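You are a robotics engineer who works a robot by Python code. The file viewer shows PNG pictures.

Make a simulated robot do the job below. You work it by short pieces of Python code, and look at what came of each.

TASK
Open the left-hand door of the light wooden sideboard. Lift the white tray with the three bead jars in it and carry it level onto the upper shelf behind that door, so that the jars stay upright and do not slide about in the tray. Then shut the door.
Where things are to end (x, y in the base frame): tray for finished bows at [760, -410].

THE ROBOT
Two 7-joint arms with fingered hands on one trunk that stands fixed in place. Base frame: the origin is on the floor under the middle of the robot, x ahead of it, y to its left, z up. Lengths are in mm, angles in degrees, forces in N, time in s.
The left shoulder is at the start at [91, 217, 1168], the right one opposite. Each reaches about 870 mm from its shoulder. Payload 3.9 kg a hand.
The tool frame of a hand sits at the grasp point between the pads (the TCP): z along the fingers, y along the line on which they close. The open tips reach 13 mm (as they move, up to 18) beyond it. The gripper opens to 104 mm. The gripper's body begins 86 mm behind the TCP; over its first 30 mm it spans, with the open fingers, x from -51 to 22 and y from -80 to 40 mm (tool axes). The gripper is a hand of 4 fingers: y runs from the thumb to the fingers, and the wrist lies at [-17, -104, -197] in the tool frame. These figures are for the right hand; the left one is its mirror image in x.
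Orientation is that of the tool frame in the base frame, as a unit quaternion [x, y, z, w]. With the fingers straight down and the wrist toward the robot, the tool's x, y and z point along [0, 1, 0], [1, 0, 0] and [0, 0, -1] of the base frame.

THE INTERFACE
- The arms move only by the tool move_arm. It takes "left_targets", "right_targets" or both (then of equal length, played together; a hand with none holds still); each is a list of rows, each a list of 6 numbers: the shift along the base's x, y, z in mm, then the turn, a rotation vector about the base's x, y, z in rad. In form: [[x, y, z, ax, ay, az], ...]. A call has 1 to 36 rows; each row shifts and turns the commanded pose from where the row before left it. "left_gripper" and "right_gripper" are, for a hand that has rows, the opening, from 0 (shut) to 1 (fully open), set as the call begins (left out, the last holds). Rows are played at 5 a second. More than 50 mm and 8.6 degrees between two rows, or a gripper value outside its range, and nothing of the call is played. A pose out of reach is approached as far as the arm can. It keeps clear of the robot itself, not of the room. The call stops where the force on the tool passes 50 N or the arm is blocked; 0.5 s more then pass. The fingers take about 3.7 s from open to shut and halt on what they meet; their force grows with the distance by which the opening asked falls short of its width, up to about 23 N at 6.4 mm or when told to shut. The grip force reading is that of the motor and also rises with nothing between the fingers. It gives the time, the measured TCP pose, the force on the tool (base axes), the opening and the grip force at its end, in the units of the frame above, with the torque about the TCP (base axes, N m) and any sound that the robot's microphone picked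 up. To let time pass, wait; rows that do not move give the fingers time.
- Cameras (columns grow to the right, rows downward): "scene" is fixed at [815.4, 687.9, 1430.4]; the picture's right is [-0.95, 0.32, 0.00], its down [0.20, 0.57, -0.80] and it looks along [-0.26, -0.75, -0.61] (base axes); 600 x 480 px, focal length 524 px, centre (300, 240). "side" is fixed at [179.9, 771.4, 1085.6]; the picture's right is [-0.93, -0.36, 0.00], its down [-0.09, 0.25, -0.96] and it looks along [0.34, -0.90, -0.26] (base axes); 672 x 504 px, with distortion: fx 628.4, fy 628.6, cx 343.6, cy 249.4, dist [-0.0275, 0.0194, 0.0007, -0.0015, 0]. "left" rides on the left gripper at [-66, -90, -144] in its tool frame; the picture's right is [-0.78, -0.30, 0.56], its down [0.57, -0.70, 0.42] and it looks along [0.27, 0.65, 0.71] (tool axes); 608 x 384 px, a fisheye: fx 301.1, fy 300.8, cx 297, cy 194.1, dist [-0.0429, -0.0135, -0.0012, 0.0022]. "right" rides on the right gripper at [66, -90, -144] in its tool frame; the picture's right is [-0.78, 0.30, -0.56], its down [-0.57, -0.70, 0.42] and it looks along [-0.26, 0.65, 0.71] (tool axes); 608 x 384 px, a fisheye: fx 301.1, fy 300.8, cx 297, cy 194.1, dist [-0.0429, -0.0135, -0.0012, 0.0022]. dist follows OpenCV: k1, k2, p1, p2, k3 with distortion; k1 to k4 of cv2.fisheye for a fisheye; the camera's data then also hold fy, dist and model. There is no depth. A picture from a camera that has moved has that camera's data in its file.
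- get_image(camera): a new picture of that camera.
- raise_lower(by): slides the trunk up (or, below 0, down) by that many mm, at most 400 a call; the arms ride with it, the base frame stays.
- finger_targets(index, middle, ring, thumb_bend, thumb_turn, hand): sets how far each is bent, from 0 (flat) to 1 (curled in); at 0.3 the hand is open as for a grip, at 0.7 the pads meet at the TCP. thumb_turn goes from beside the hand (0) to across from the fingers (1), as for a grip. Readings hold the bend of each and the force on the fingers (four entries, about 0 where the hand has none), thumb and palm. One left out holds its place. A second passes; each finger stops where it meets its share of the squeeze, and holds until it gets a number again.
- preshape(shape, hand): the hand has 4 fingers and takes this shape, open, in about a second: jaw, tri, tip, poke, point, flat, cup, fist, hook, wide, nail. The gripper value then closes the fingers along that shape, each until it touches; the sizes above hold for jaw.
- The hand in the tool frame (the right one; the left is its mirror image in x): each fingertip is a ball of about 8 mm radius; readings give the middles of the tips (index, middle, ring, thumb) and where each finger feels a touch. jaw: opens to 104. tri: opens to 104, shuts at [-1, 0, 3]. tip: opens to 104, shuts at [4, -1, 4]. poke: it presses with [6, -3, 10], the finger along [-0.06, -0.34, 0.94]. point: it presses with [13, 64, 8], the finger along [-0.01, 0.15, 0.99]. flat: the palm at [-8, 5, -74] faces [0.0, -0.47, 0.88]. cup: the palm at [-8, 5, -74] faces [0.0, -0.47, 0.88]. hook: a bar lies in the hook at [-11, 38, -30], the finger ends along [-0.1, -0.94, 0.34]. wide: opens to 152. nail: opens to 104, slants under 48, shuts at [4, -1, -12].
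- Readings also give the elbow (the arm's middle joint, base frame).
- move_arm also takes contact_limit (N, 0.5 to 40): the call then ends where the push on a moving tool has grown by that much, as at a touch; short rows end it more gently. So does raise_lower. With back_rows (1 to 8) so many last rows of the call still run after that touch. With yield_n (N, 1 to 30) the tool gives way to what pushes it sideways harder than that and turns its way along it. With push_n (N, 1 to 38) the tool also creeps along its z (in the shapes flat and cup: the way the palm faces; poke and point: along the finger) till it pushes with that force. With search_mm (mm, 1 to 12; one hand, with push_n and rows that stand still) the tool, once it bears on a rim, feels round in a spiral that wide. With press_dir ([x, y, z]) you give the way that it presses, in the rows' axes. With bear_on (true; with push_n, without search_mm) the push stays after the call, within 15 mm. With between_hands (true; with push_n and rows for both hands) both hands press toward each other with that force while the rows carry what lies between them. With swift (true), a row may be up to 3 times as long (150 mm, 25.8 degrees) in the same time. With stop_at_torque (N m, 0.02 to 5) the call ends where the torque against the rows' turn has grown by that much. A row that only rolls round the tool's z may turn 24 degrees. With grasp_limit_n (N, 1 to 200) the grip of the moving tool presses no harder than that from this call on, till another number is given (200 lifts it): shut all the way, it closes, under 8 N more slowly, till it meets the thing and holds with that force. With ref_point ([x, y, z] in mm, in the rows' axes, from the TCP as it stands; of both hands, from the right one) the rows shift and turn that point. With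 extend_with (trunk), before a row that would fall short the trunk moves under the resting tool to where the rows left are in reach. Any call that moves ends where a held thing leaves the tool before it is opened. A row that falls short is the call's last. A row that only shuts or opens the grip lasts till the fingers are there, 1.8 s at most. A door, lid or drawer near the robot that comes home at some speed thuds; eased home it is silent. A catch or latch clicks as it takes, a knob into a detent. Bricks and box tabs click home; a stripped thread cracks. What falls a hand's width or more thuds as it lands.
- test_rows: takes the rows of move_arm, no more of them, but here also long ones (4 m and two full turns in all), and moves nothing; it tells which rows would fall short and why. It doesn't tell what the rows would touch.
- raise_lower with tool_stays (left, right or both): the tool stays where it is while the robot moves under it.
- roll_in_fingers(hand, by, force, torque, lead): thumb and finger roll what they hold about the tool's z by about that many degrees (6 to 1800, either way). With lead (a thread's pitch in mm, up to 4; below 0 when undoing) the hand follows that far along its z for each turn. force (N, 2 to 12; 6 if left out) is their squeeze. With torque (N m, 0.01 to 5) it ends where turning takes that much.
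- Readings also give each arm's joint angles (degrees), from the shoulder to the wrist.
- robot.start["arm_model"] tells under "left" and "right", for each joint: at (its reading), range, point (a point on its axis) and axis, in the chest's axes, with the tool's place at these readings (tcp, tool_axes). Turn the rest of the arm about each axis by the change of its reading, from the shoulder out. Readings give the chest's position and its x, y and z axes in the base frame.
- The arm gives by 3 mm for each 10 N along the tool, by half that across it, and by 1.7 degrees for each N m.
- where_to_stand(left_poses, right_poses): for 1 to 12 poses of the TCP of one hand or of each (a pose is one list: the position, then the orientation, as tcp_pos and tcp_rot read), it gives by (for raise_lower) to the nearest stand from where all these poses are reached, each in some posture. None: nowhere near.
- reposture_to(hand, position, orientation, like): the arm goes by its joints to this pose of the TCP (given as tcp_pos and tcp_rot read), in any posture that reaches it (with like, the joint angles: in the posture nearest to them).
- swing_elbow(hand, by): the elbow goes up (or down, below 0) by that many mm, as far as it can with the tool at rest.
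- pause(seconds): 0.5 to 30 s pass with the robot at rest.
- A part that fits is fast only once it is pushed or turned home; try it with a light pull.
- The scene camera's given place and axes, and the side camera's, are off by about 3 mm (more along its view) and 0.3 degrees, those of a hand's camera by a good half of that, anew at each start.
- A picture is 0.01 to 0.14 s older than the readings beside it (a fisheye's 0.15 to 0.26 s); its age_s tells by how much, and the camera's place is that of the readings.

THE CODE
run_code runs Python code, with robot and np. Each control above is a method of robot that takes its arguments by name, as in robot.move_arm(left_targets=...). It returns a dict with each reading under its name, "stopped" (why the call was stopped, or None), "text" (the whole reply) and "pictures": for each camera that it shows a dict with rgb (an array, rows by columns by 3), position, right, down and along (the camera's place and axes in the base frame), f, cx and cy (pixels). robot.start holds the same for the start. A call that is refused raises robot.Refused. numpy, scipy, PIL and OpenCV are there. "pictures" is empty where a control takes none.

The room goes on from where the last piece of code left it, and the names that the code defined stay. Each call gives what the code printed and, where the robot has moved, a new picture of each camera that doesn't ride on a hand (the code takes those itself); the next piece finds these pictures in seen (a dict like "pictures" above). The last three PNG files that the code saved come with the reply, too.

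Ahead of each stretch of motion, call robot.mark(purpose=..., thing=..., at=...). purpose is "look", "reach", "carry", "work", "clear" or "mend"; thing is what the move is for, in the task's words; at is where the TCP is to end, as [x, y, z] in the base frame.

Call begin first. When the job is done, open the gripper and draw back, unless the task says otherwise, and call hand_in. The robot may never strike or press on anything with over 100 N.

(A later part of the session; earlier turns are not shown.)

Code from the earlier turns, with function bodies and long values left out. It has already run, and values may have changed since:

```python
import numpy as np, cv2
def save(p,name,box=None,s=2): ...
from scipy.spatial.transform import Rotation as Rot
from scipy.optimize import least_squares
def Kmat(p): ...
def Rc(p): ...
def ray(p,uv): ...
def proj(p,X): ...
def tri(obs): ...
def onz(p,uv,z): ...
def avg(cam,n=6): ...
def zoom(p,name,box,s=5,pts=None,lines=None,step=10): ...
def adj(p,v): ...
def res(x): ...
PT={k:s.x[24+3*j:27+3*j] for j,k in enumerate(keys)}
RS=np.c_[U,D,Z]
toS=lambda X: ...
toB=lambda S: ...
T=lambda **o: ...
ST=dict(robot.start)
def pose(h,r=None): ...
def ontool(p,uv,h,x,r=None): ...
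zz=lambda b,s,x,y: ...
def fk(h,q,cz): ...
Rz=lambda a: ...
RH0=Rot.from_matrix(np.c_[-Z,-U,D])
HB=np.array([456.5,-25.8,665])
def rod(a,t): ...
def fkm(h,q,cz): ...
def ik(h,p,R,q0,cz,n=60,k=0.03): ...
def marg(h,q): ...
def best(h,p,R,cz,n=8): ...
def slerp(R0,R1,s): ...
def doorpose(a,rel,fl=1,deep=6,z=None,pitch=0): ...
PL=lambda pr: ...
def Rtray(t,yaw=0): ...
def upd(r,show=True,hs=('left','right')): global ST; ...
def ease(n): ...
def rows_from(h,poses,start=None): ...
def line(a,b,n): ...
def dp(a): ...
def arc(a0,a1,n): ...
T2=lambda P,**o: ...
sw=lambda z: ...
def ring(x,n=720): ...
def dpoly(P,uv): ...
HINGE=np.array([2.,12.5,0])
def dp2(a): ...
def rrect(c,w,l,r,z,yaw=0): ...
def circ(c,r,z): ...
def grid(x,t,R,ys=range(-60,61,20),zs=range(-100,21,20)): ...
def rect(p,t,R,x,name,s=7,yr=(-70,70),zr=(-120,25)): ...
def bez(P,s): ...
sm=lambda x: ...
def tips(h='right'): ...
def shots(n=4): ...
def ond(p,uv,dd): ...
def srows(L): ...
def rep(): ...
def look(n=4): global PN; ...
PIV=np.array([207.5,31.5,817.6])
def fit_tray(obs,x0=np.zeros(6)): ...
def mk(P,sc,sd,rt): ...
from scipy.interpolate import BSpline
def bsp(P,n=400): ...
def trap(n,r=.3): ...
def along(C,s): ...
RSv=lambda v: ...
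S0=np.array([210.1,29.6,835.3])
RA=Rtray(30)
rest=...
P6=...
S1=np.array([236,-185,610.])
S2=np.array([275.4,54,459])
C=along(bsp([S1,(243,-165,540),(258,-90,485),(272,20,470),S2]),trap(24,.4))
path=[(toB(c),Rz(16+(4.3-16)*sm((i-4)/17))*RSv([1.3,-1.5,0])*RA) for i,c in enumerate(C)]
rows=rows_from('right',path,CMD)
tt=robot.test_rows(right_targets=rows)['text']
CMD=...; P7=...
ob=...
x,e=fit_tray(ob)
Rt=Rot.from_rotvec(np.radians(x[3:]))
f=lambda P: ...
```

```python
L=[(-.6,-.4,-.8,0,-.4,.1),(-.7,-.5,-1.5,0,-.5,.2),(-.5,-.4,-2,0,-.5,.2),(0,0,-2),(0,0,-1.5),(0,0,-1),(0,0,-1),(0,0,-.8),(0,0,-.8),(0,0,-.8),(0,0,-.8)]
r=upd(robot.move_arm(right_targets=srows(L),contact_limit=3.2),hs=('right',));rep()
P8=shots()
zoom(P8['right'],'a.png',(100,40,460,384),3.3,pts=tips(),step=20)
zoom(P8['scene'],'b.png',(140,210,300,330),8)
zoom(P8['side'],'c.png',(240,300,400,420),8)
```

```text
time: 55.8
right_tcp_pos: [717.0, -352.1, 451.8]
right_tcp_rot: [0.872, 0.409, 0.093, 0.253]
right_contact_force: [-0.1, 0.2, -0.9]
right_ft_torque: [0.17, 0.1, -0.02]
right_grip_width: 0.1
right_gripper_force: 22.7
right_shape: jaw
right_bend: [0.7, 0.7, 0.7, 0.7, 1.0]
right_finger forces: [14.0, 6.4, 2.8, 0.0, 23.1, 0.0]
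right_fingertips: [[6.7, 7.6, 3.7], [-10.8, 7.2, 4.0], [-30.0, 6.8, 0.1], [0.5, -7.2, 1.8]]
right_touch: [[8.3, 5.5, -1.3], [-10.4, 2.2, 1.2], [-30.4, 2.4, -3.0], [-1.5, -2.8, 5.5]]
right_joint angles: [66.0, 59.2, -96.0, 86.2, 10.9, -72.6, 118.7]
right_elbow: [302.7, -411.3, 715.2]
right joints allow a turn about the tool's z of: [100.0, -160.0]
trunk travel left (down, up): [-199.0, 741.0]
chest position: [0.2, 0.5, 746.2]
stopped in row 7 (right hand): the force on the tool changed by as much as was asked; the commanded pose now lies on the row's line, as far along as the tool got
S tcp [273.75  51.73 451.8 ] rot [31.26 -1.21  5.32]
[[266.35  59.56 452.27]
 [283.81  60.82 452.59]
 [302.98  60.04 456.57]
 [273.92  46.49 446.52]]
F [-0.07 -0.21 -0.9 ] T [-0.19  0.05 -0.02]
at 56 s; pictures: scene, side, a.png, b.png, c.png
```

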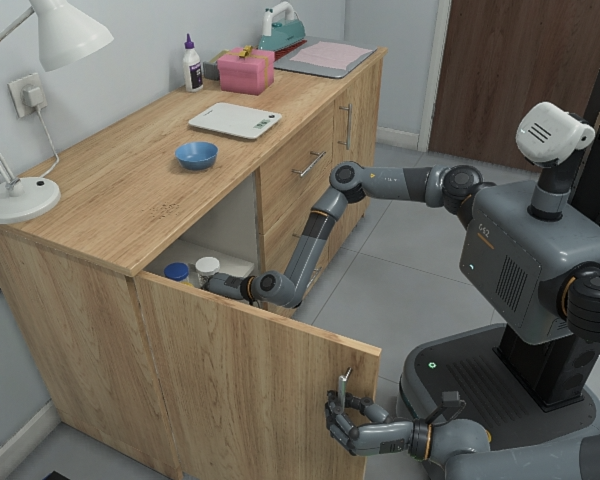

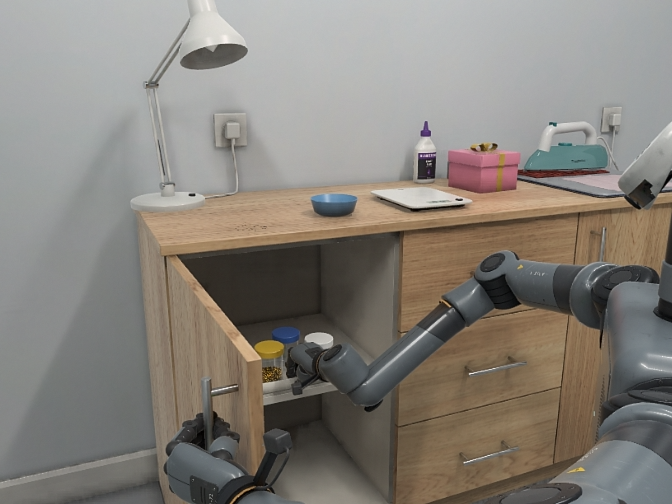

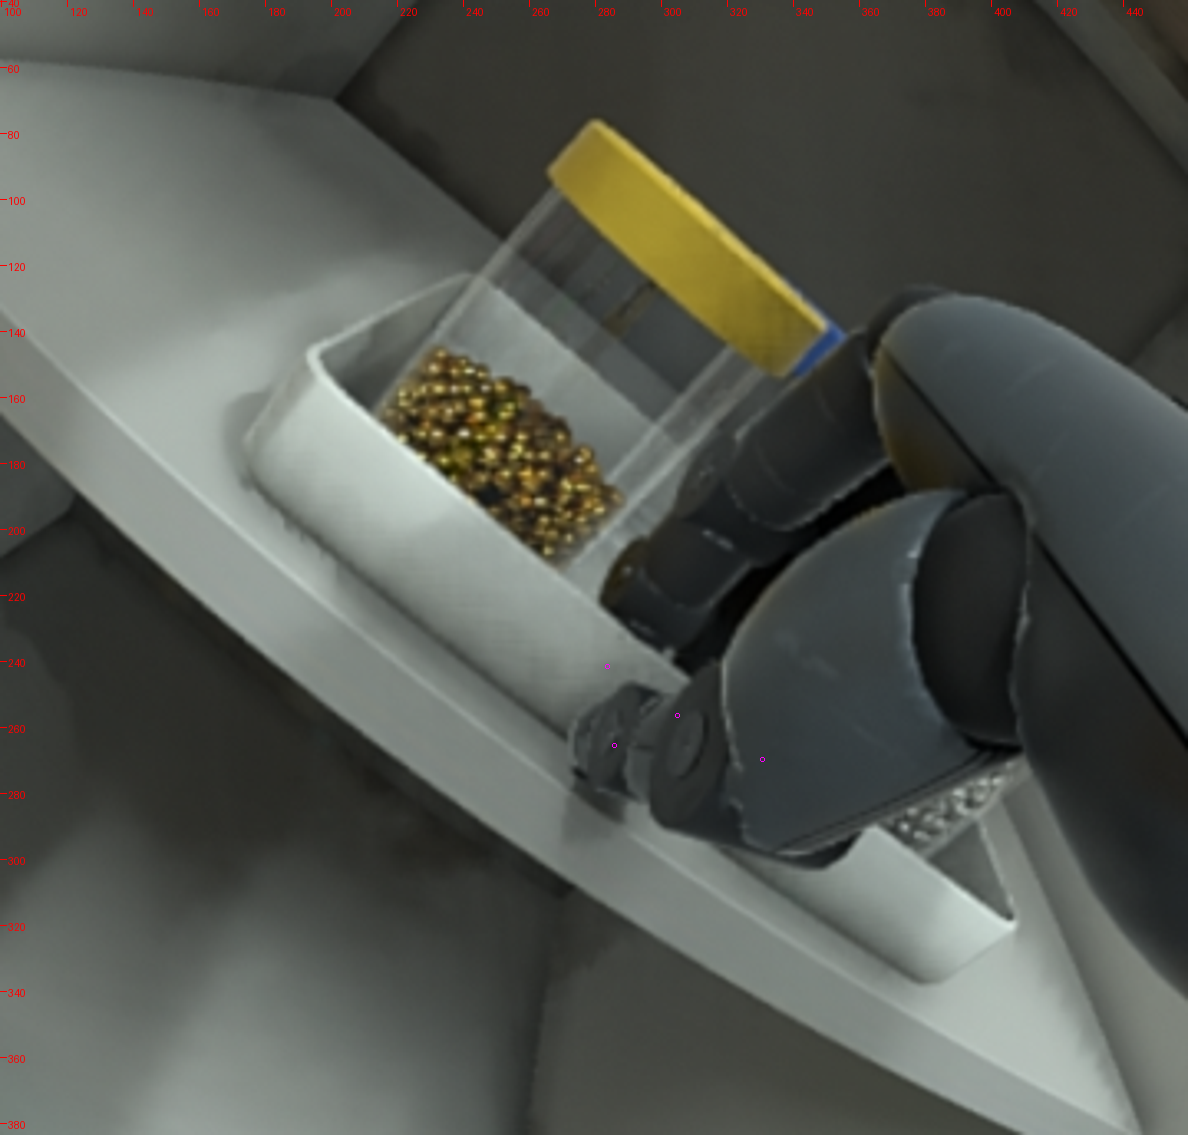

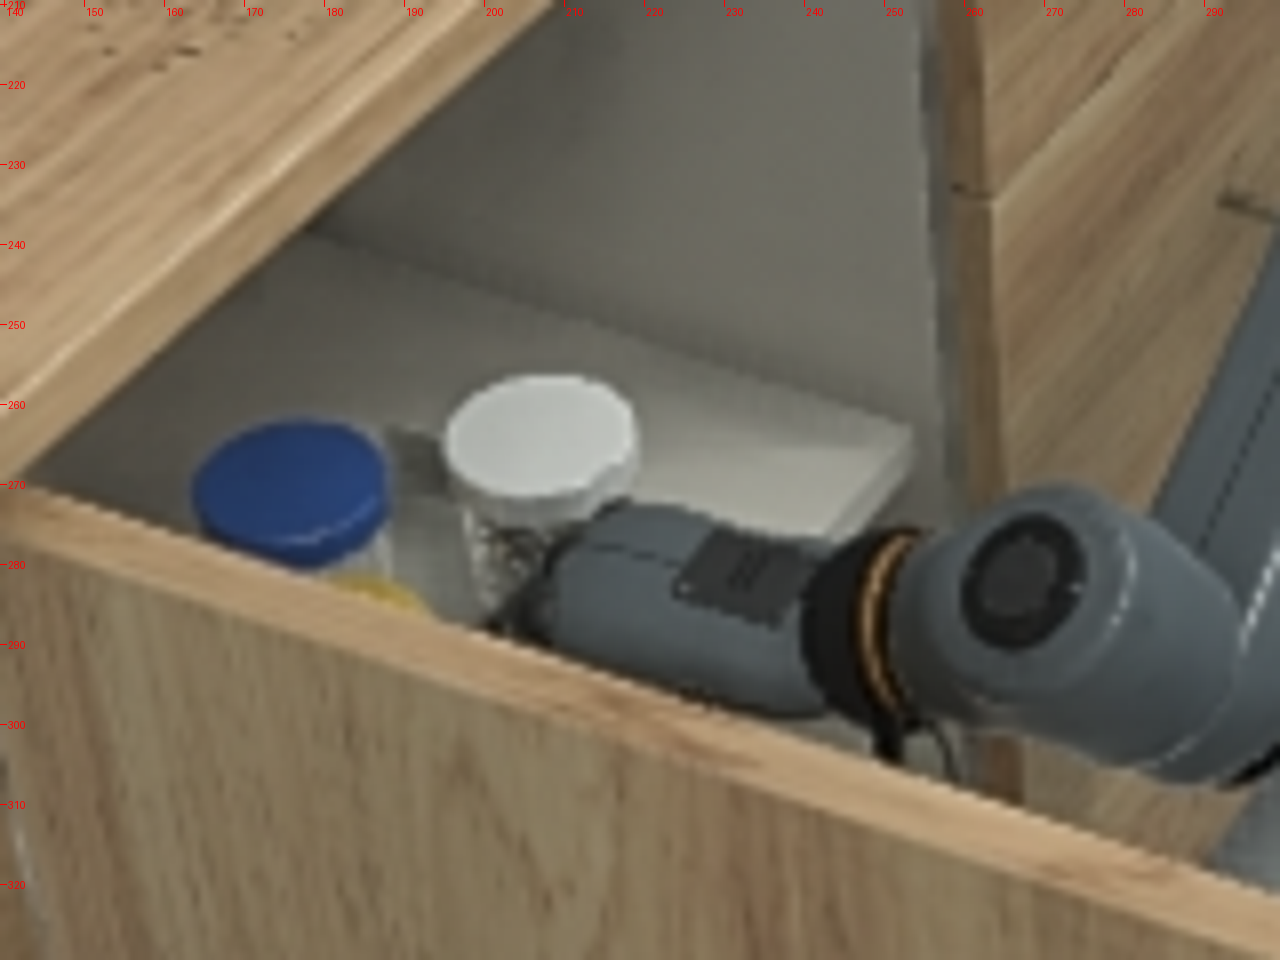

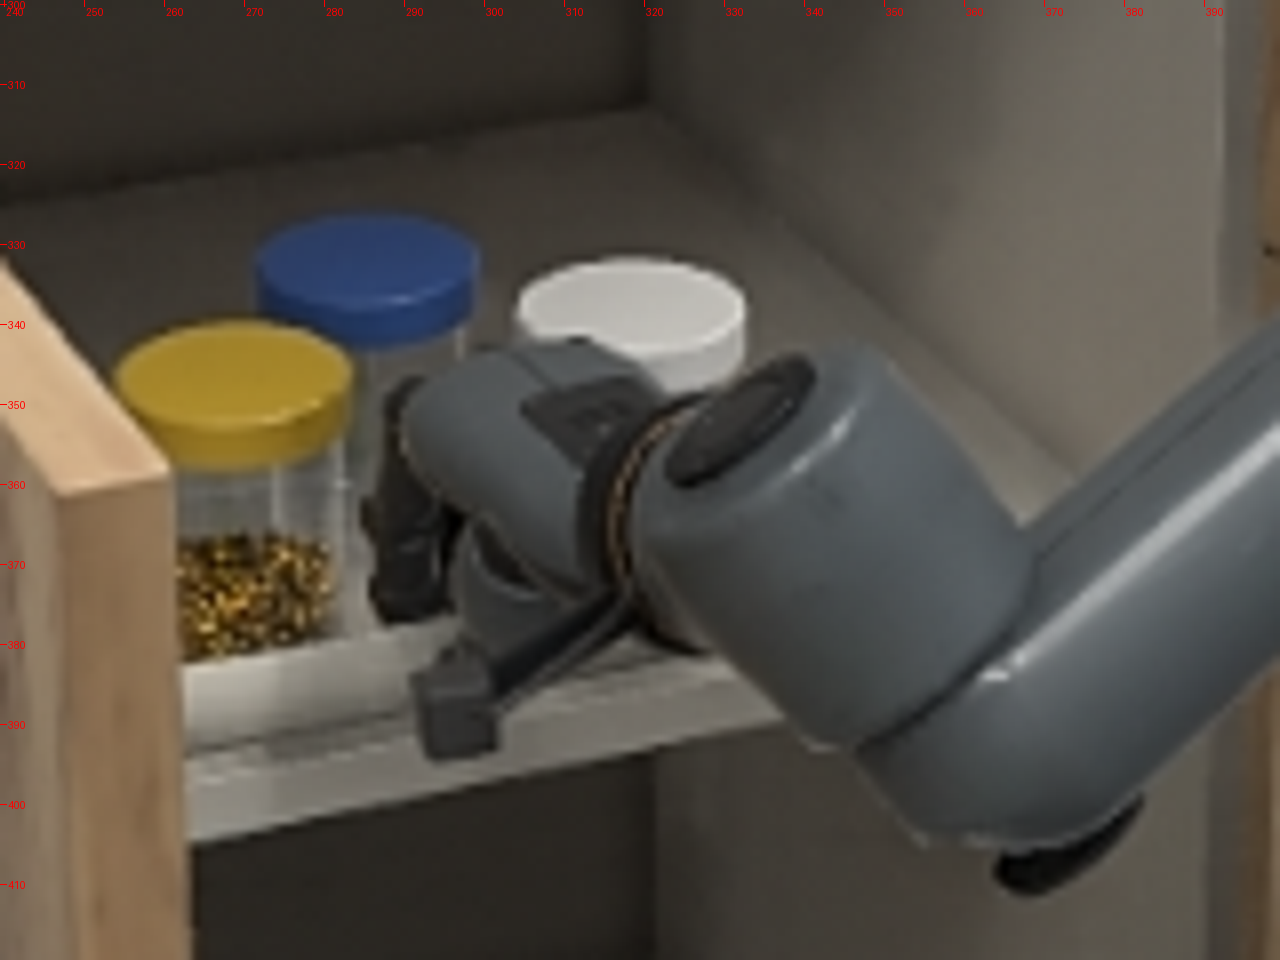

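```python
robot.mark(purpose='clear',thing='white tray with the three bead jars',at=[325,-470,545])
L=[(0,0,-.3),(0,0,0),(0,0,0),(0,0,0),(-.4,0,1.5),(-.8,-.5,5),(-.6,-.5,7.5),(0,-1,7.5),(0,-3,5),(0,-8,3),(0,-14,2),(1,-17,1),(3,-16,1),(4,-10,1)]
r=upd(robot.move_arm(right_targets=srows(L),right_gripper=0.135),hs=('right',));rep()
P9=shots()
zoom(P9['right'],'a.png',(100,40,460,384),3.3,step=20)
zoom(P9['scene'],'b.png',(140,210,300,330),8)
zoom(P9['side'],'c.png',(240,300,400,420),8)
```

```text
time: 60.2
right_tcp_pos: [665.1, -308.3, 485.4]
right_tcp_rot: [0.872, 0.409, 0.093, 0.253]
right_contact_force: [0.0, -0.1, 0.4]
right_ft_torque: [0.0, 0.0, 0.03]
right_grip_width: 15.5
right_gripper_force: 0.0
right_shape: jaw
right_bend: [0.64, 0.64, 0.64, 0.63, 1.0]
right_finger forces: [0.0, 0.0, 0.1, 0.0, 0.0, 0.0]
right_fingertips: [[7.9, 14.2, 4.5], [-10.4, 15.3, 4.1], [-30.6, 14.6, 1.0], [0.3, -16.5, 3.1]]
right_joint angles: [66.7, 64.2, -93.9, 103.5, 11.3, -85.1, 118.6]
right_elbow: [291.3, -426.7, 729.4]
right joints allow a turn about the tool's z of: [70.0, -100.0]
trunk travel left (down, up): [-199.0, 741.0]
chest position: [0.3, 1.1, 748.0]
S tcp [279.72 -15.92 485.4 ] rot [31.26 -1.21  5.32]
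[[270.5   -2.16 488.54]
 [288.62   0.08 490.27]
 [308.81  -0.46 493.46]
 [280.95 -28.38 474.2 ]]
F [0.07 0.07 0.4 ] T [0.   0.   0.03]
at 60 s; pictures: scene, side, a.png, b.png, c.png
```

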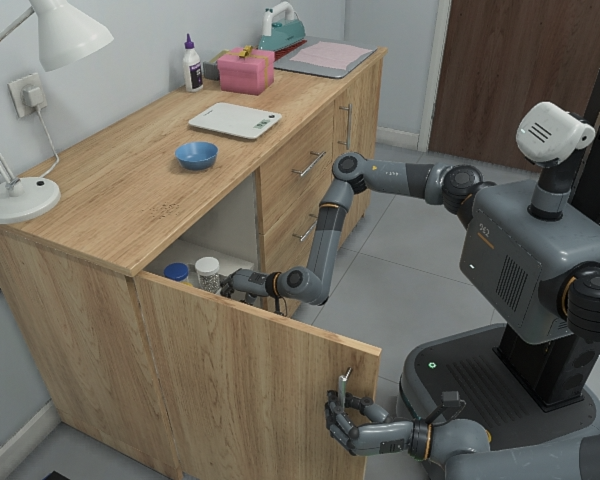

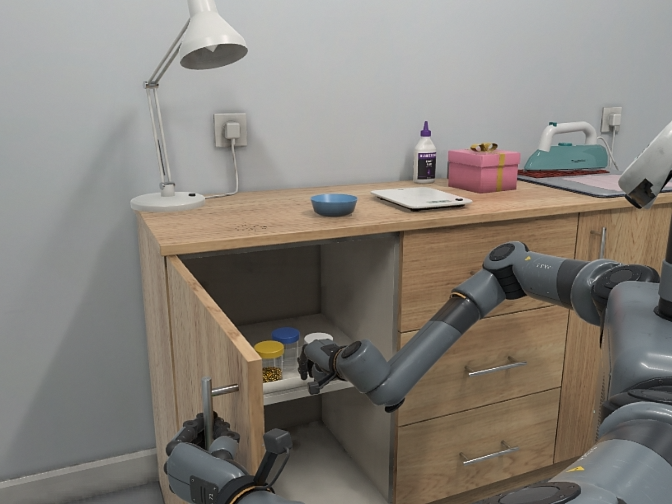

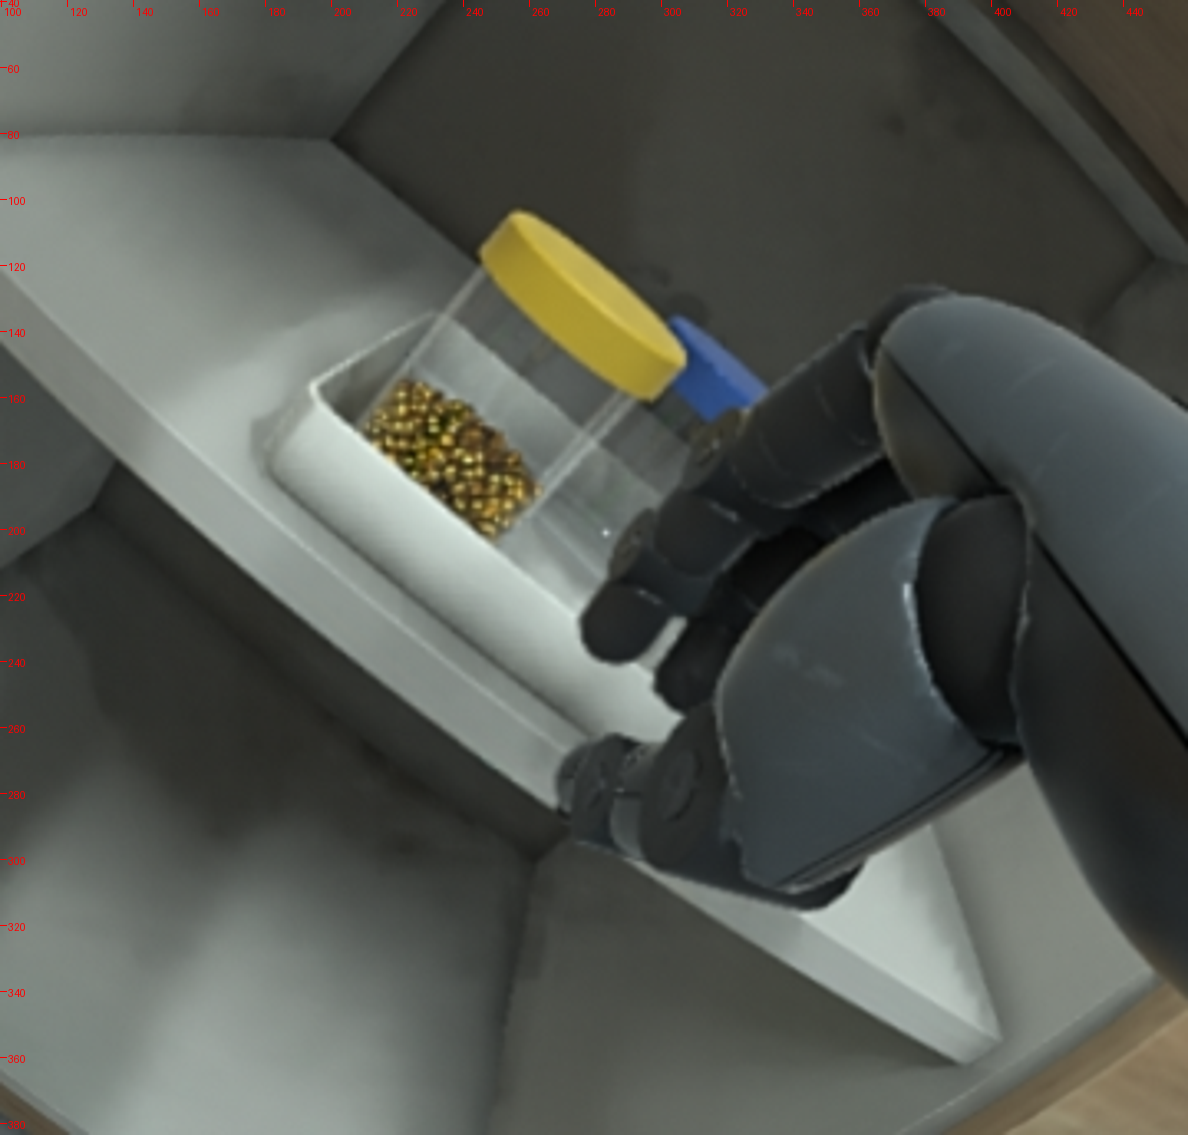

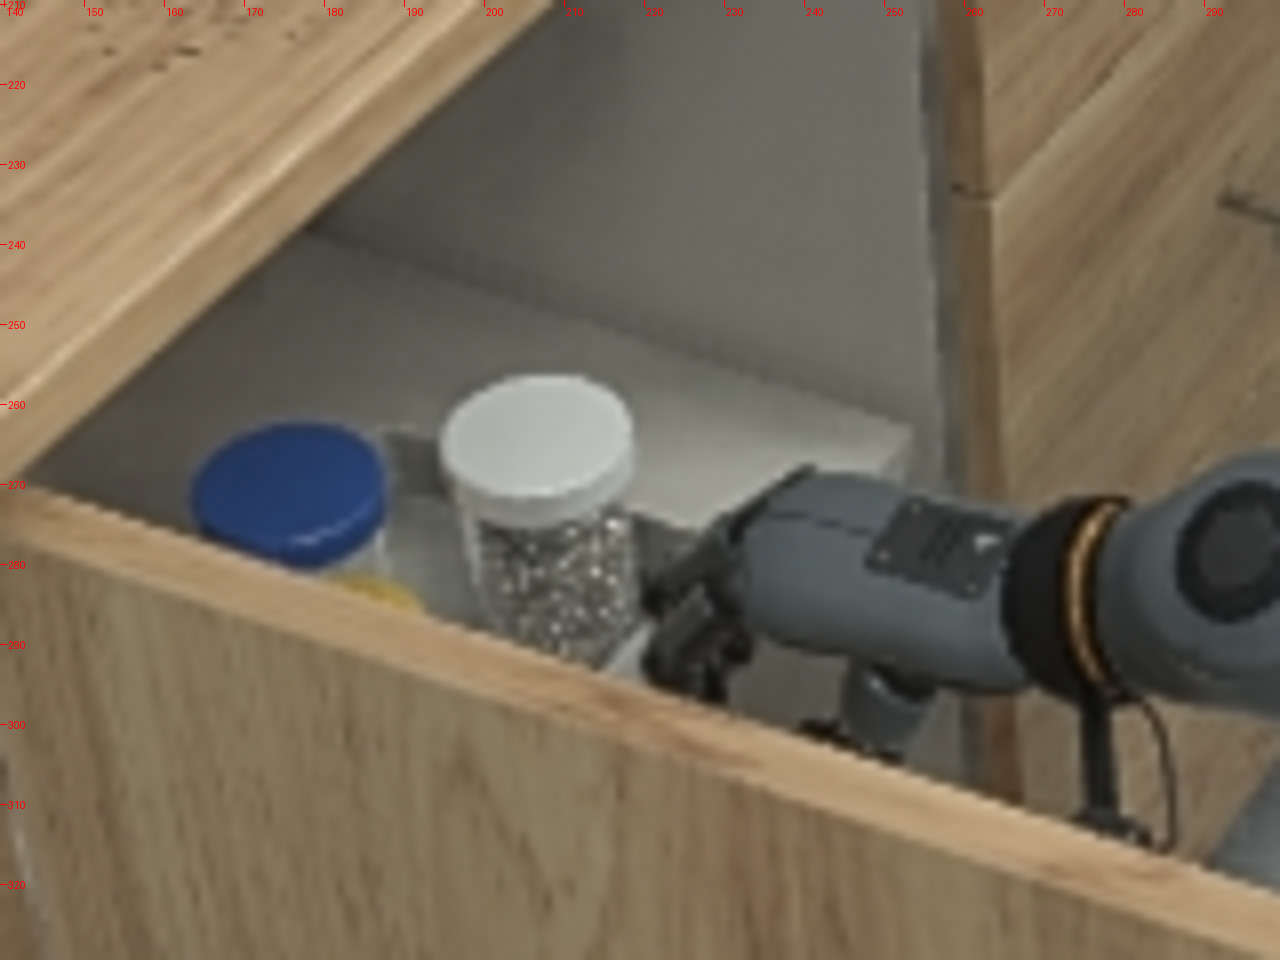

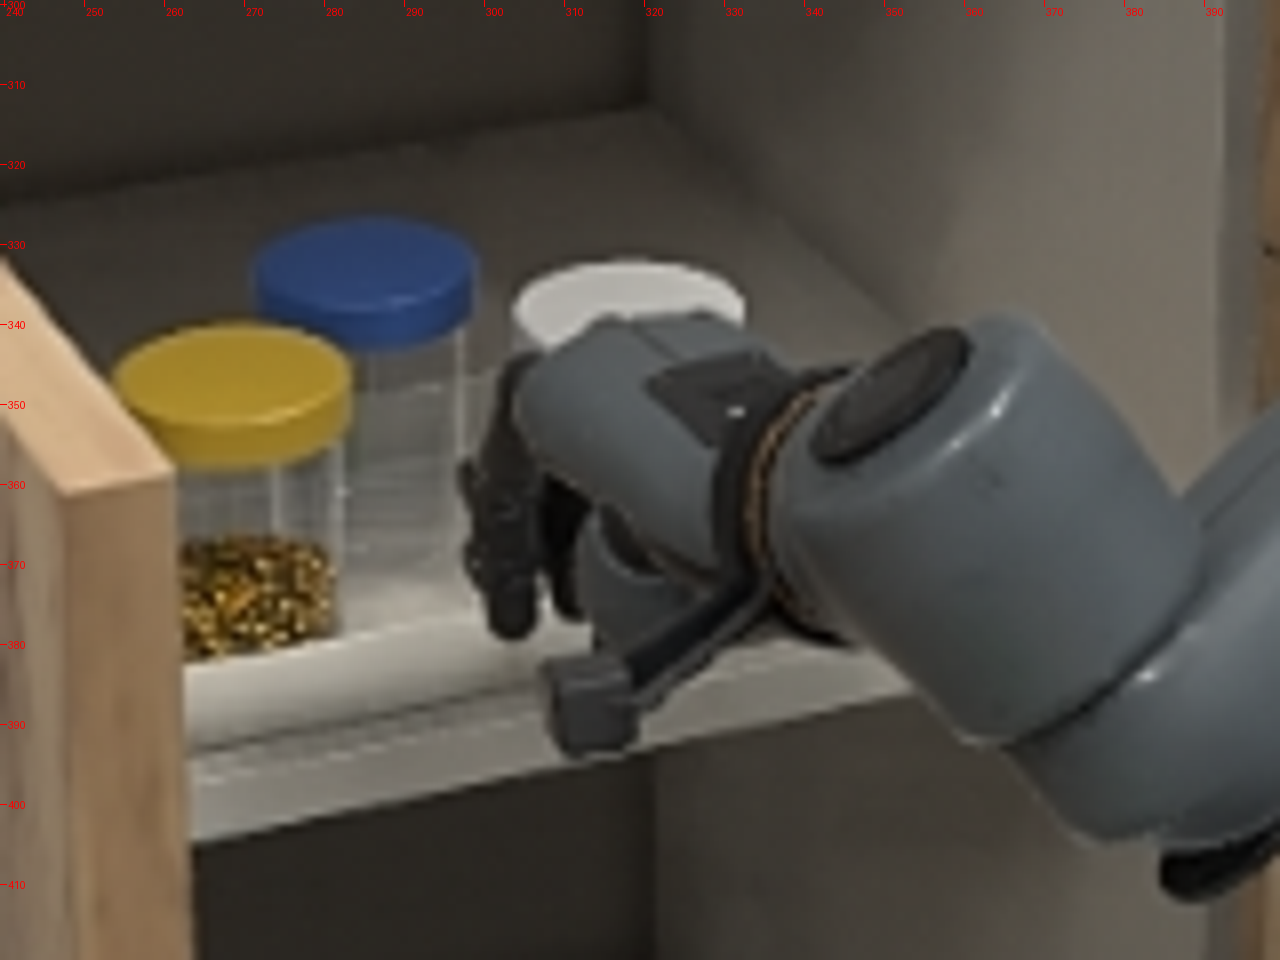

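```python
p0,R0=pose('right');N=18;RP=Rot.from_quat([.7071,.7071,0,0])
path=[(toB(bez([toS(p0),(310,-140,485),(480,-160,480),(640,-155,480)],s)),slerp(R0,RP,sm((i+1)/N/0.9))) for i,s in enumerate(ease(N))]
q=np.array(ST['right_joint angles'])
for i,b in enumerate(path):
    q,e=ik('right',*b,q,747,k=0.003)
    if i%4==1: pts=fkm('right',q,747)[2];print(q.round(),round(e),toS(pts[3]).round(),toS(pts[5]).round())
rows=rows_from('right',path);print(np.abs(rows).max(0))
tt=robot.test_rows(right_targets=rows)['text'];print(tt)
if tt.startswith('every'):
    robot.mark(purpose='clear',thing='white tray with the three bead jars',at=path[-1][0].tolist())
    r=upd(robot.move_arm(right_targets=rows,right_gripper=1.0));rep()
    P10=shots()
    zoom(P10['scene'],'b.png',(140,210,300,330),8)
    zoom(P10['side'],'c.png',(240,300,400,420),8)
    zoom(P10['right'],'a.png',(0,0,608,384),2.2,step=50)
```

```text
[ 66.  66. -93. 106.  11. -85. 118.] 0 [ 638. -195.  733.] [ 315. -213.  604.]
[ 64.  79. -93. 125.  12. -78. 113.] 0 [ 703. -204.  760.] [ 383. -250.  630.]
[ 101.  111. -144.  141.    3.  -48.  103.] 6 [ 822. -284.  833.] [ 525. -250.  655.]
[ 42. 139. -95. 134. -38.  -1. 137.] 0 [ 850. -390.  917.] [ 669. -225.  674.]
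[  54.  144. -112.  133.  -15.    5.  103.] 5 [ 870. -425.  905.] [ 723. -212.  674.]
[31.78 22.86  0.68  0.02  0.05  0.06]
every row is in reach
right fingertips at the last pose, as now bent (base frame): [[326.0, -454.0, 476.0], [326.0, -473.0, 476.0], [326.0, -493.0, 479.0], [295.0, -462.0, 477.0]]
time: 65.1
left_tcp_pos: [577.8, 174.5, 671.4]
left_tcp_rot: [0.41, 0.584, -0.407, 0.571]
left_contact_force: [0.7, -0.8, -0.1]
left_ft_torque: [0.01, 0.05, -0.02]
left_grip_width: 0.0
left_gripper_force: 23.5
left_shape: jaw
left_bend: [0.71, 0.71, 0.72, 0.73, 1.0]
left_finger forces: [3.2, 0.0, 0.0, 0.0, 1.6, 0.1]
left_fingertips: [[-6.8, 5.3, 4.1], [10.9, 2.2, 3.7], [30.4, 1.3, -0.3], [1.4, -1.6, 0.6]]
left_touch: [[-9.2, 8.4, -16.9], -, -, [0.3, -3.1, -17.0]]
left_joint angles: [87.7, 96.7, -110.4, 112.4, -95.1, -29.2, -79.9]
left_elbow: [169.5, 486.9, 835.8]
right_tcp_pos: [311.1, -462.3, 479.1]
right_tcp_rot: [0.707, 0.707, 0.0, 0.0]
right_contact_force: [0.8, 0.7, 1.0]
right_ft_torque: [-0.02, -0.03, -0.03]
right_grip_width: 103.0
right_gripper_force: 0.0
right_shape: jaw
right_bend: [0.31, 0.3, 0.3, 0.29, 0.98]
right_finger forces: [0.0, 0.1, 0.1, 0.1, 0.0, 0.0]
right_fingertips: [[11.5, 57.3, 3.2], [-11.3, 59.5, 3.9], [-34.7, 59.3, -0.1], [-0.1, -61.0, 1.1]]
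right_joint angles: [62.5, 146.2, -115.8, 129.9, -40.6, 11.0, 125.9]
right_elbow: [-61.3, -433.2, 888.5]
right joints allow a turn about the tool's z of: [30.0, -340.0]
trunk travel left (down, up): [-199.0, 741.0]
chest position: [0.5, 1.3, 745.9]
S tcp [ 639.42 -156.09  479.1 ] rot [ 0.   0.  45.2]
[[ 590.66 -123.87  475.9 ]
 [ 605.16 -106.15  475.2 ]
 [ 621.79  -89.68  479.2 ]
 [ 682.77 -199.    478.  ]]
F [-1.06  0.07  1.  ] T [ 0.04  0.01 -0.03]
at 65 s; pictures: scene, side, b.png, c.png, a.png
```

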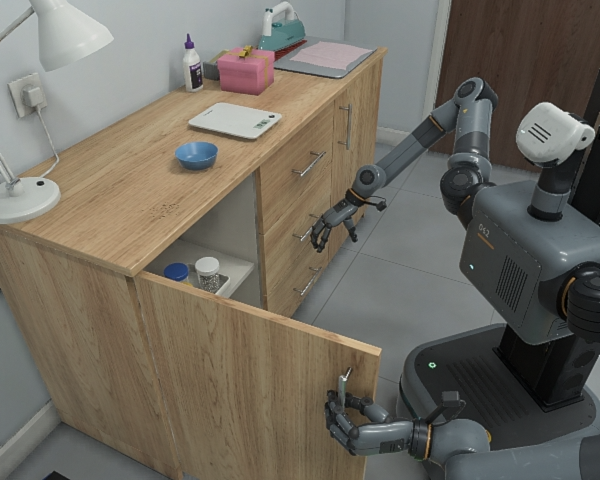

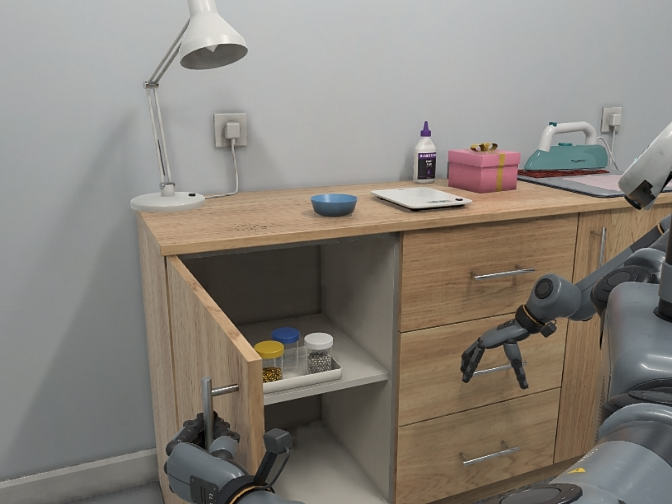

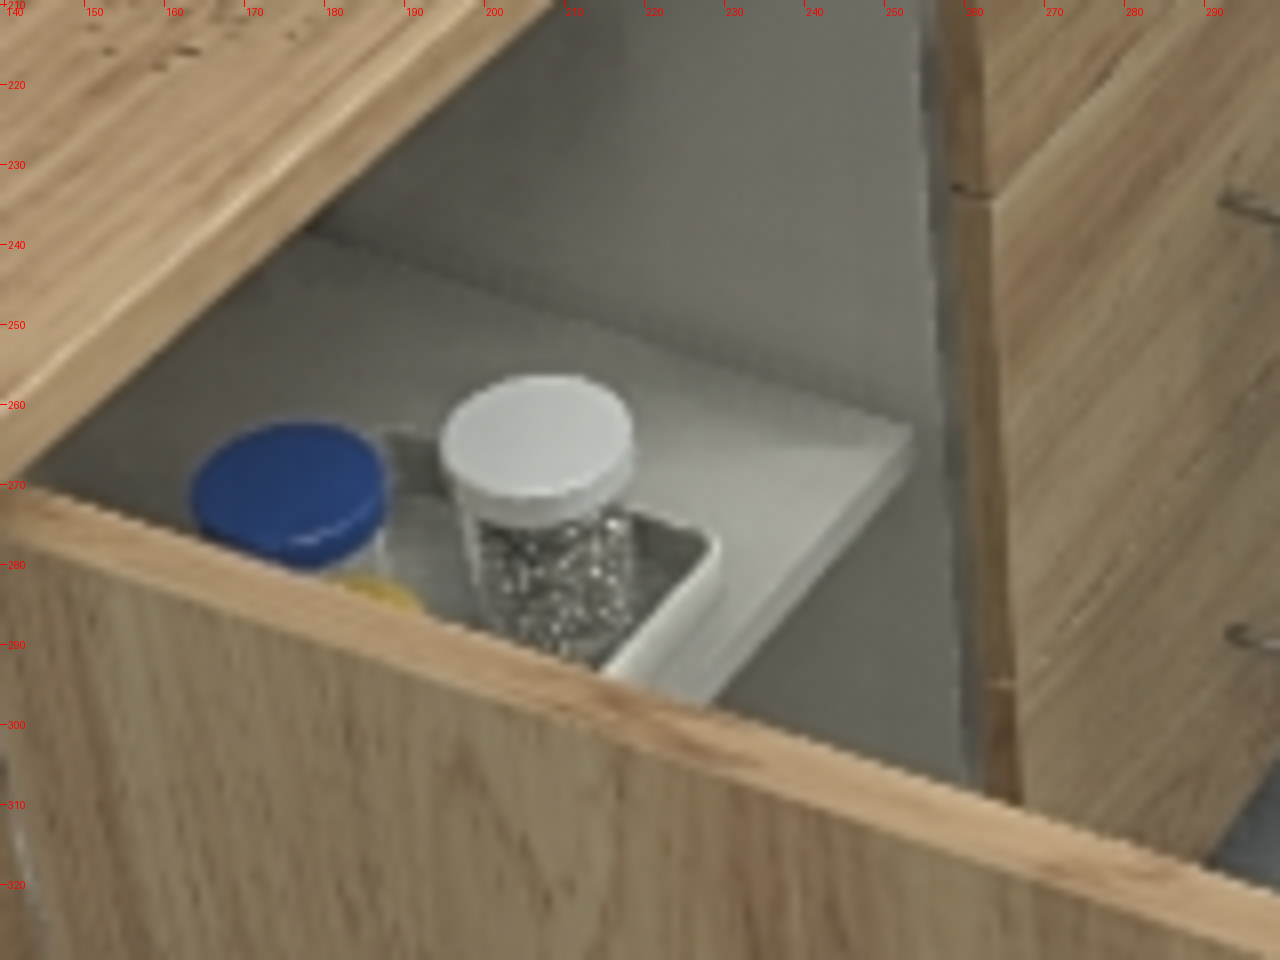

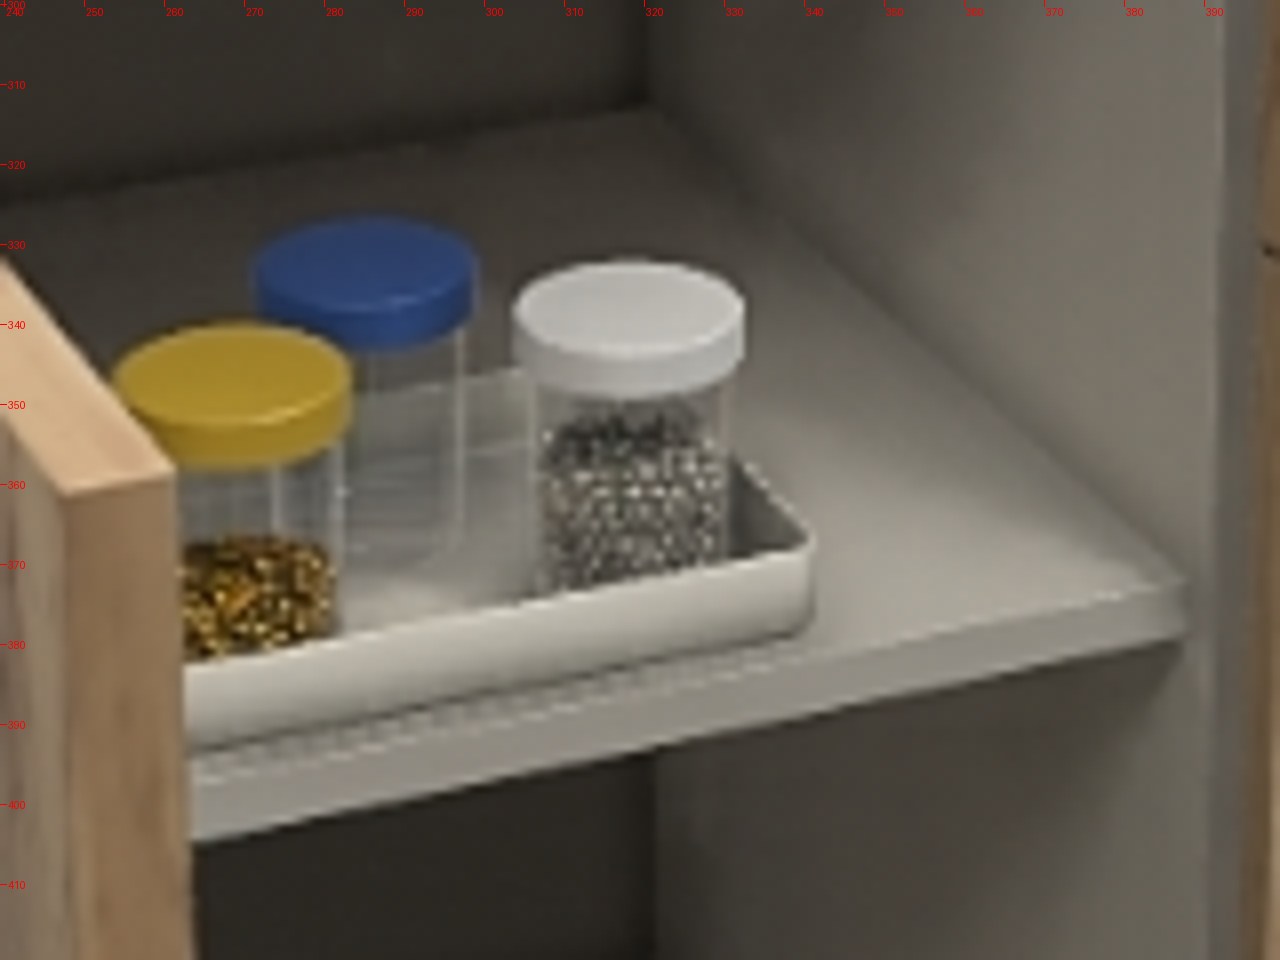

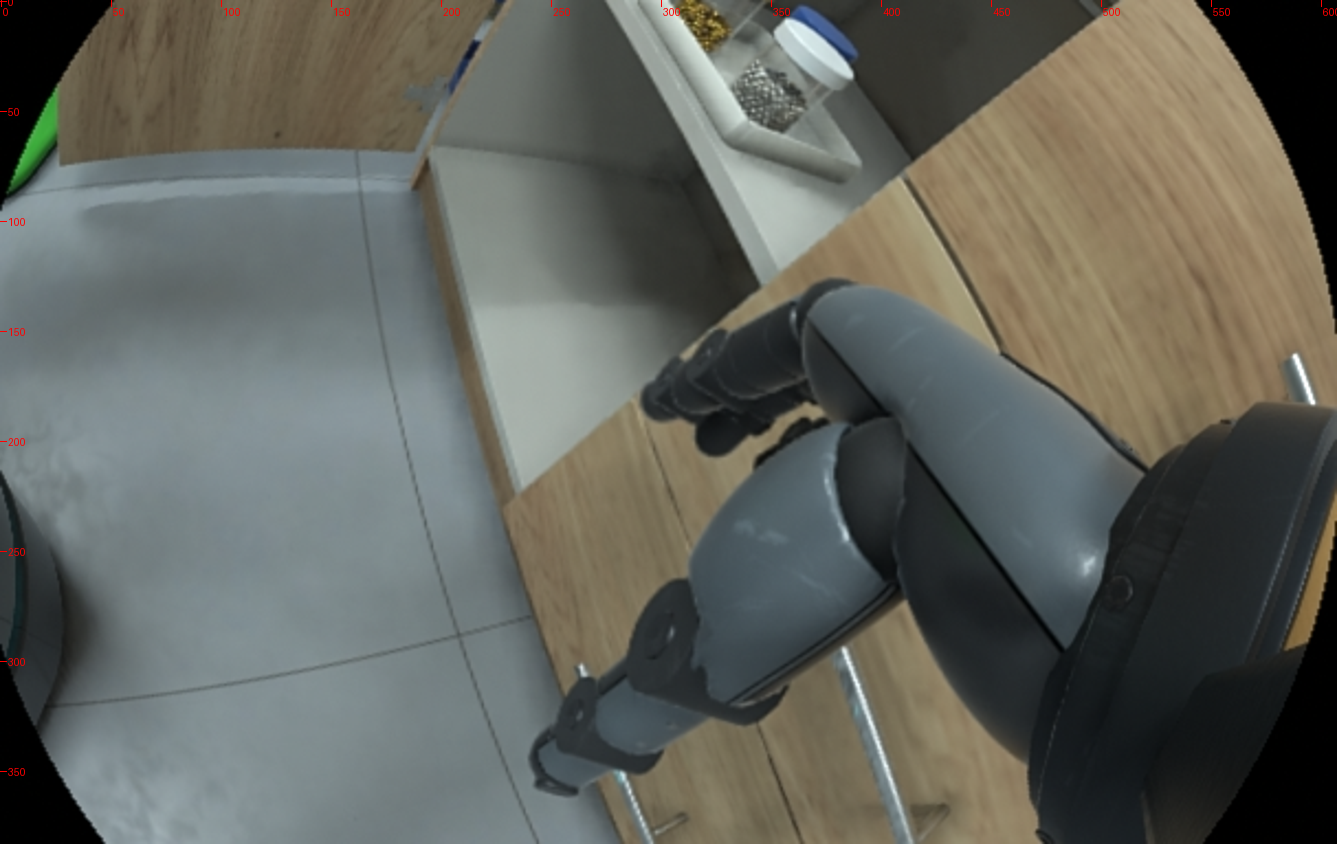

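```python
ob=[(P10['scene'],k,zz((140,210),8,*v)) for k,v in dict(blu=(289,483),whi=(536,435),FR=(714,536)).items()]+[(P10['side'],k,zz((240,300),8,*v)) for k,v in dict(yel=(234,374),blu=(365,262),whi=(629,308),FR=(811,543)).items()]
x,e=fit_tray(ob);Rt=Rot.from_rotvec(np.radians(x[3:]));cen=toB(PIV+x[:3]+Rt.apply(np.array([218.7,105.6,798])-PIV));print(x,e,'centre',cen)
def dclose(a):
    rel=np.interp(a,[0,46.4,85.5],[-30,-1.5,61]);deep=np.interp(a,[45,75],[24,17.5]);yy=np.interp(a,[45,75],[3,2])
    bar=toB(HINGE+Rz(-a).apply(HB-HINGE));R=Rz(-a+rel)*RH0
    return bar+R.apply([0,-yy,deep]),R
def door_angle():
    t,_=pose('left');A=np.arange(-2,90,.1);return A[np.argmin([np.linalg.norm(dclose(a)[0]-t) for a in A])]
a0=door_angle();print(a0,dclose(a0)[0]-pose('left')[0],np.degrees((dclose(a0)[1]*pose('left')[1].inv()).as_rotvec()))
path=[dclose(a) for a in a0+(3-a0)*trap(32,.3)]
rows=rows_from('left',path,dclose(a0));print(np.abs(rows).max(0))
tt=robot.test_rows(left_targets=rows_from('left',path+[dclose(-1)],dclose(a0)))['text'];print(tt)
if tt.startswith('every') and np.linalg.norm(cen[:2]-[760,-410])<15:
    robot.mark(purpose='work',thing='left-hand door of the sideboard',at=dclose(0)[0].tolist())
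    r=upd(robot.move_arm(left_targets=rows,yield_n=6),hs=('left',))
    print(door_angle(),path[-1][0])
    P11=shots();zoom(P11['left'],'a.png',(0,0,608,384),2.2,step=50);zoom(P11['scene'],'b.png',(220,150,380,290),7,pts=[PT['htop'],PT['p1']])
```

```text
[  62.98   23.25 -367.32    0.3     0.64    0.33] 0.1321426713995422 centre [ 766.3  -412.07  430.96]
86.40000000000008 [-6.13  5.95 -1.9 ] [-0.81 -0.72 -0.05]
[16.   30.14  0.    0.    0.    0.04]
left hand would fall short: row 33 (row 33: the arm would meet the robot's body; short by 31.0 mm and 2.0 degrees; no clear posture reaches the last pose from here; with extend_with the robot looks for a place from which the rows are in reach)
left fingertips at the last pose, as now bent (base frame): [[554.0, -464.0, 678.0], [551.0, -463.0, 660.0], [549.0, -459.0, 641.0], [546.0, -462.0, 670.0]]
at 65 s; pictures: scene, side
```

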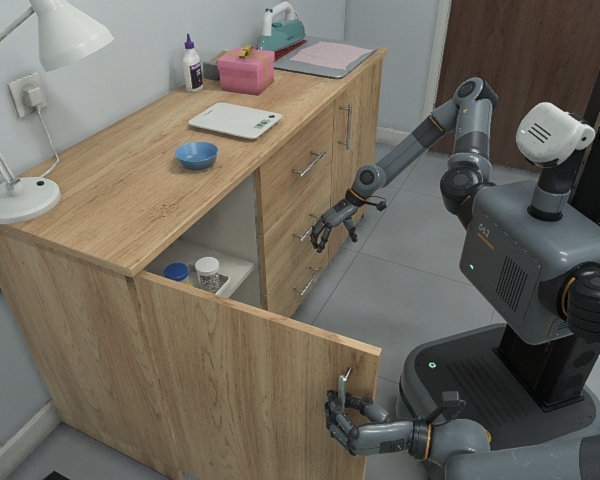

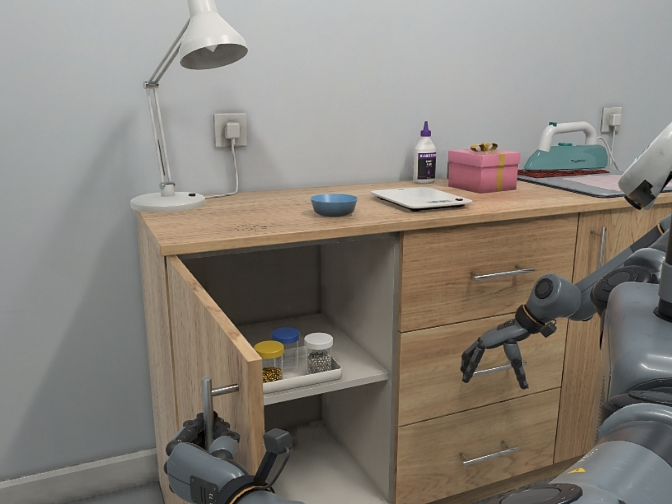

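```python
B=[np.array([456.5,-25.8])]+[toS(np.array(t)+Rot.from_quat(q).apply([0,2.5,-17.5]))[:2] for t,q in [([426.8,-101.4,669.9],[.514,.49,-.513,.483]),([463.6,27,670.4],[.469,.534,-.47,.523]),([576,174.2,670.7],[.411,.583,-.408,.57]),(ST['left_tcp_pos'],ST['left_tcp_rot'])]]
s=least_squares(lambda x:[(np.linalg.norm(b-x)-np.linalg.norm(B[0]-x))/2 for b in B[1:]]+[(x[0]-6)/6,(x[1]-20)/8],[2,12]);print(s.x,s.fun*2)
HINGE=np.array([*s.x,0])
for RE in (-36,-40,-44):
    def dclose(a):
        rel=np.interp(a,[0,46.4,86.5],[RE,-1.5,62.5]);deep=np.interp(a,[10,45,75],[22,24,17.5]);yy=2.5
        bar=toB(HINGE+Rz(-a).apply(HB-HINGE));R=Rz(-a+rel)*RH0
        return bar+R.apply([0,-yy,deep]),R
    a0=door_angle();print(a0,dclose(a0)[0]-pose('left')[0],np.degrees((dclose(a0)[1]*pose('left')[1].inv()).as_rotvec()))
    path=[dclose(a) for a in a0+(3-a0)*trap(32,.3)]
    tt=robot.test_rows(left_targets=rows_from('left',path+[dclose(1),dclose(-1.5)],dclose(a0)))['text'];print(RE,tt)
    if tt.startswith('every'): break
if tt.startswith('every'):
    robot.mark(purpose='work',thing='left-hand door of the sideboard',at=dclose(0)[0].tolist())
    r=upd(robot.move_arm(left_targets=rows_from('left',path,dclose(a0)),yield_n=6),hs=('left',))
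    print(door_angle(),path[-1][0])
    P11=shots();zoom(P11['left'],'a.png',(0,0,608,384),2.2,step=50);zoom(P11['scene'],'b.png',(220,150,380,290),7,pts=[PT['htop'],PT['p1']])
```

```text
[ 9.9  11.52] [ 0.7   2.26 -0.55 -1.51  1.3  -2.12]
87.50000000000009 [-1.24  0.83 -1.9 ] [-0.8  -0.72  0.35]
-36 left hand would fall short: row 34 (row 34: the arm would meet the robot's body; short by 13.0 mm and 1.0 degrees; no clear posture reaches the last pose from here; with extend_with the robot looks for a place from which the rows are in reach)
left fingertips at the last pose, as now bent (base frame): [[549.0, -460.0, 678.0], [546.0, -459.0, 660.0], [544.0, -455.0, 641.0], [541.0, -457.0, 670.0]]
87.50000000000009 [-1.24  0.83 -1.9 ] [-0.8  -0.72  0.35]
-40 every row is in reach
left fingertips at the last pose, as now bent (base frame): [[547.0, -460.0, 678.0], [545.0, -459.0, 660.0], [543.0, -455.0, 641.0], [540.0, -457.0, 670.0]]
time: 71.6
left_tcp_pos: [519.1, -432.8, 670.6]
left_tcp_rot: [0.485, 0.523, -0.48, 0.511]
left_contact_force: [4.1, -8.2, 0.5]
left_ft_torque: [-0.02, 0.02, -0.08]
left_grip_width: 0.0
left_gripper_force: 22.6
left_shape: jaw
left_bend: [0.71, 0.72, 0.72, 0.73, 1.0]
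left_finger forces: [7.8, 0.1, 1.2, 0.0, 0.2, 0.0]
left_fingertips: [[-6.8, 5.3, 4.1], [10.9, 1.5, 2.7], [30.6, 3.3, -0.6], [1.4, -1.6, 0.6]]
left_touch: [[-8.2, 8.0, -15.2], -, [31.2, 7.6, -12.1], -]
left_joint angles: [93.5, -3.5, -97.7, 61.5, -21.1, -38.1, -142.3]
left_elbow: [352.0, 87.4, 740.8]
left joints allow a turn about the tool's z of: [30.0, -70.0]
trunk travel left (down, up): [-199.0, 741.0]
chest position: [0.5, -1.1, 746.2]
2.5000000000000036 [ 517.24 -429.63  669.5 ]
at 72 s; pictures: scene, side, a.png, b.png
```

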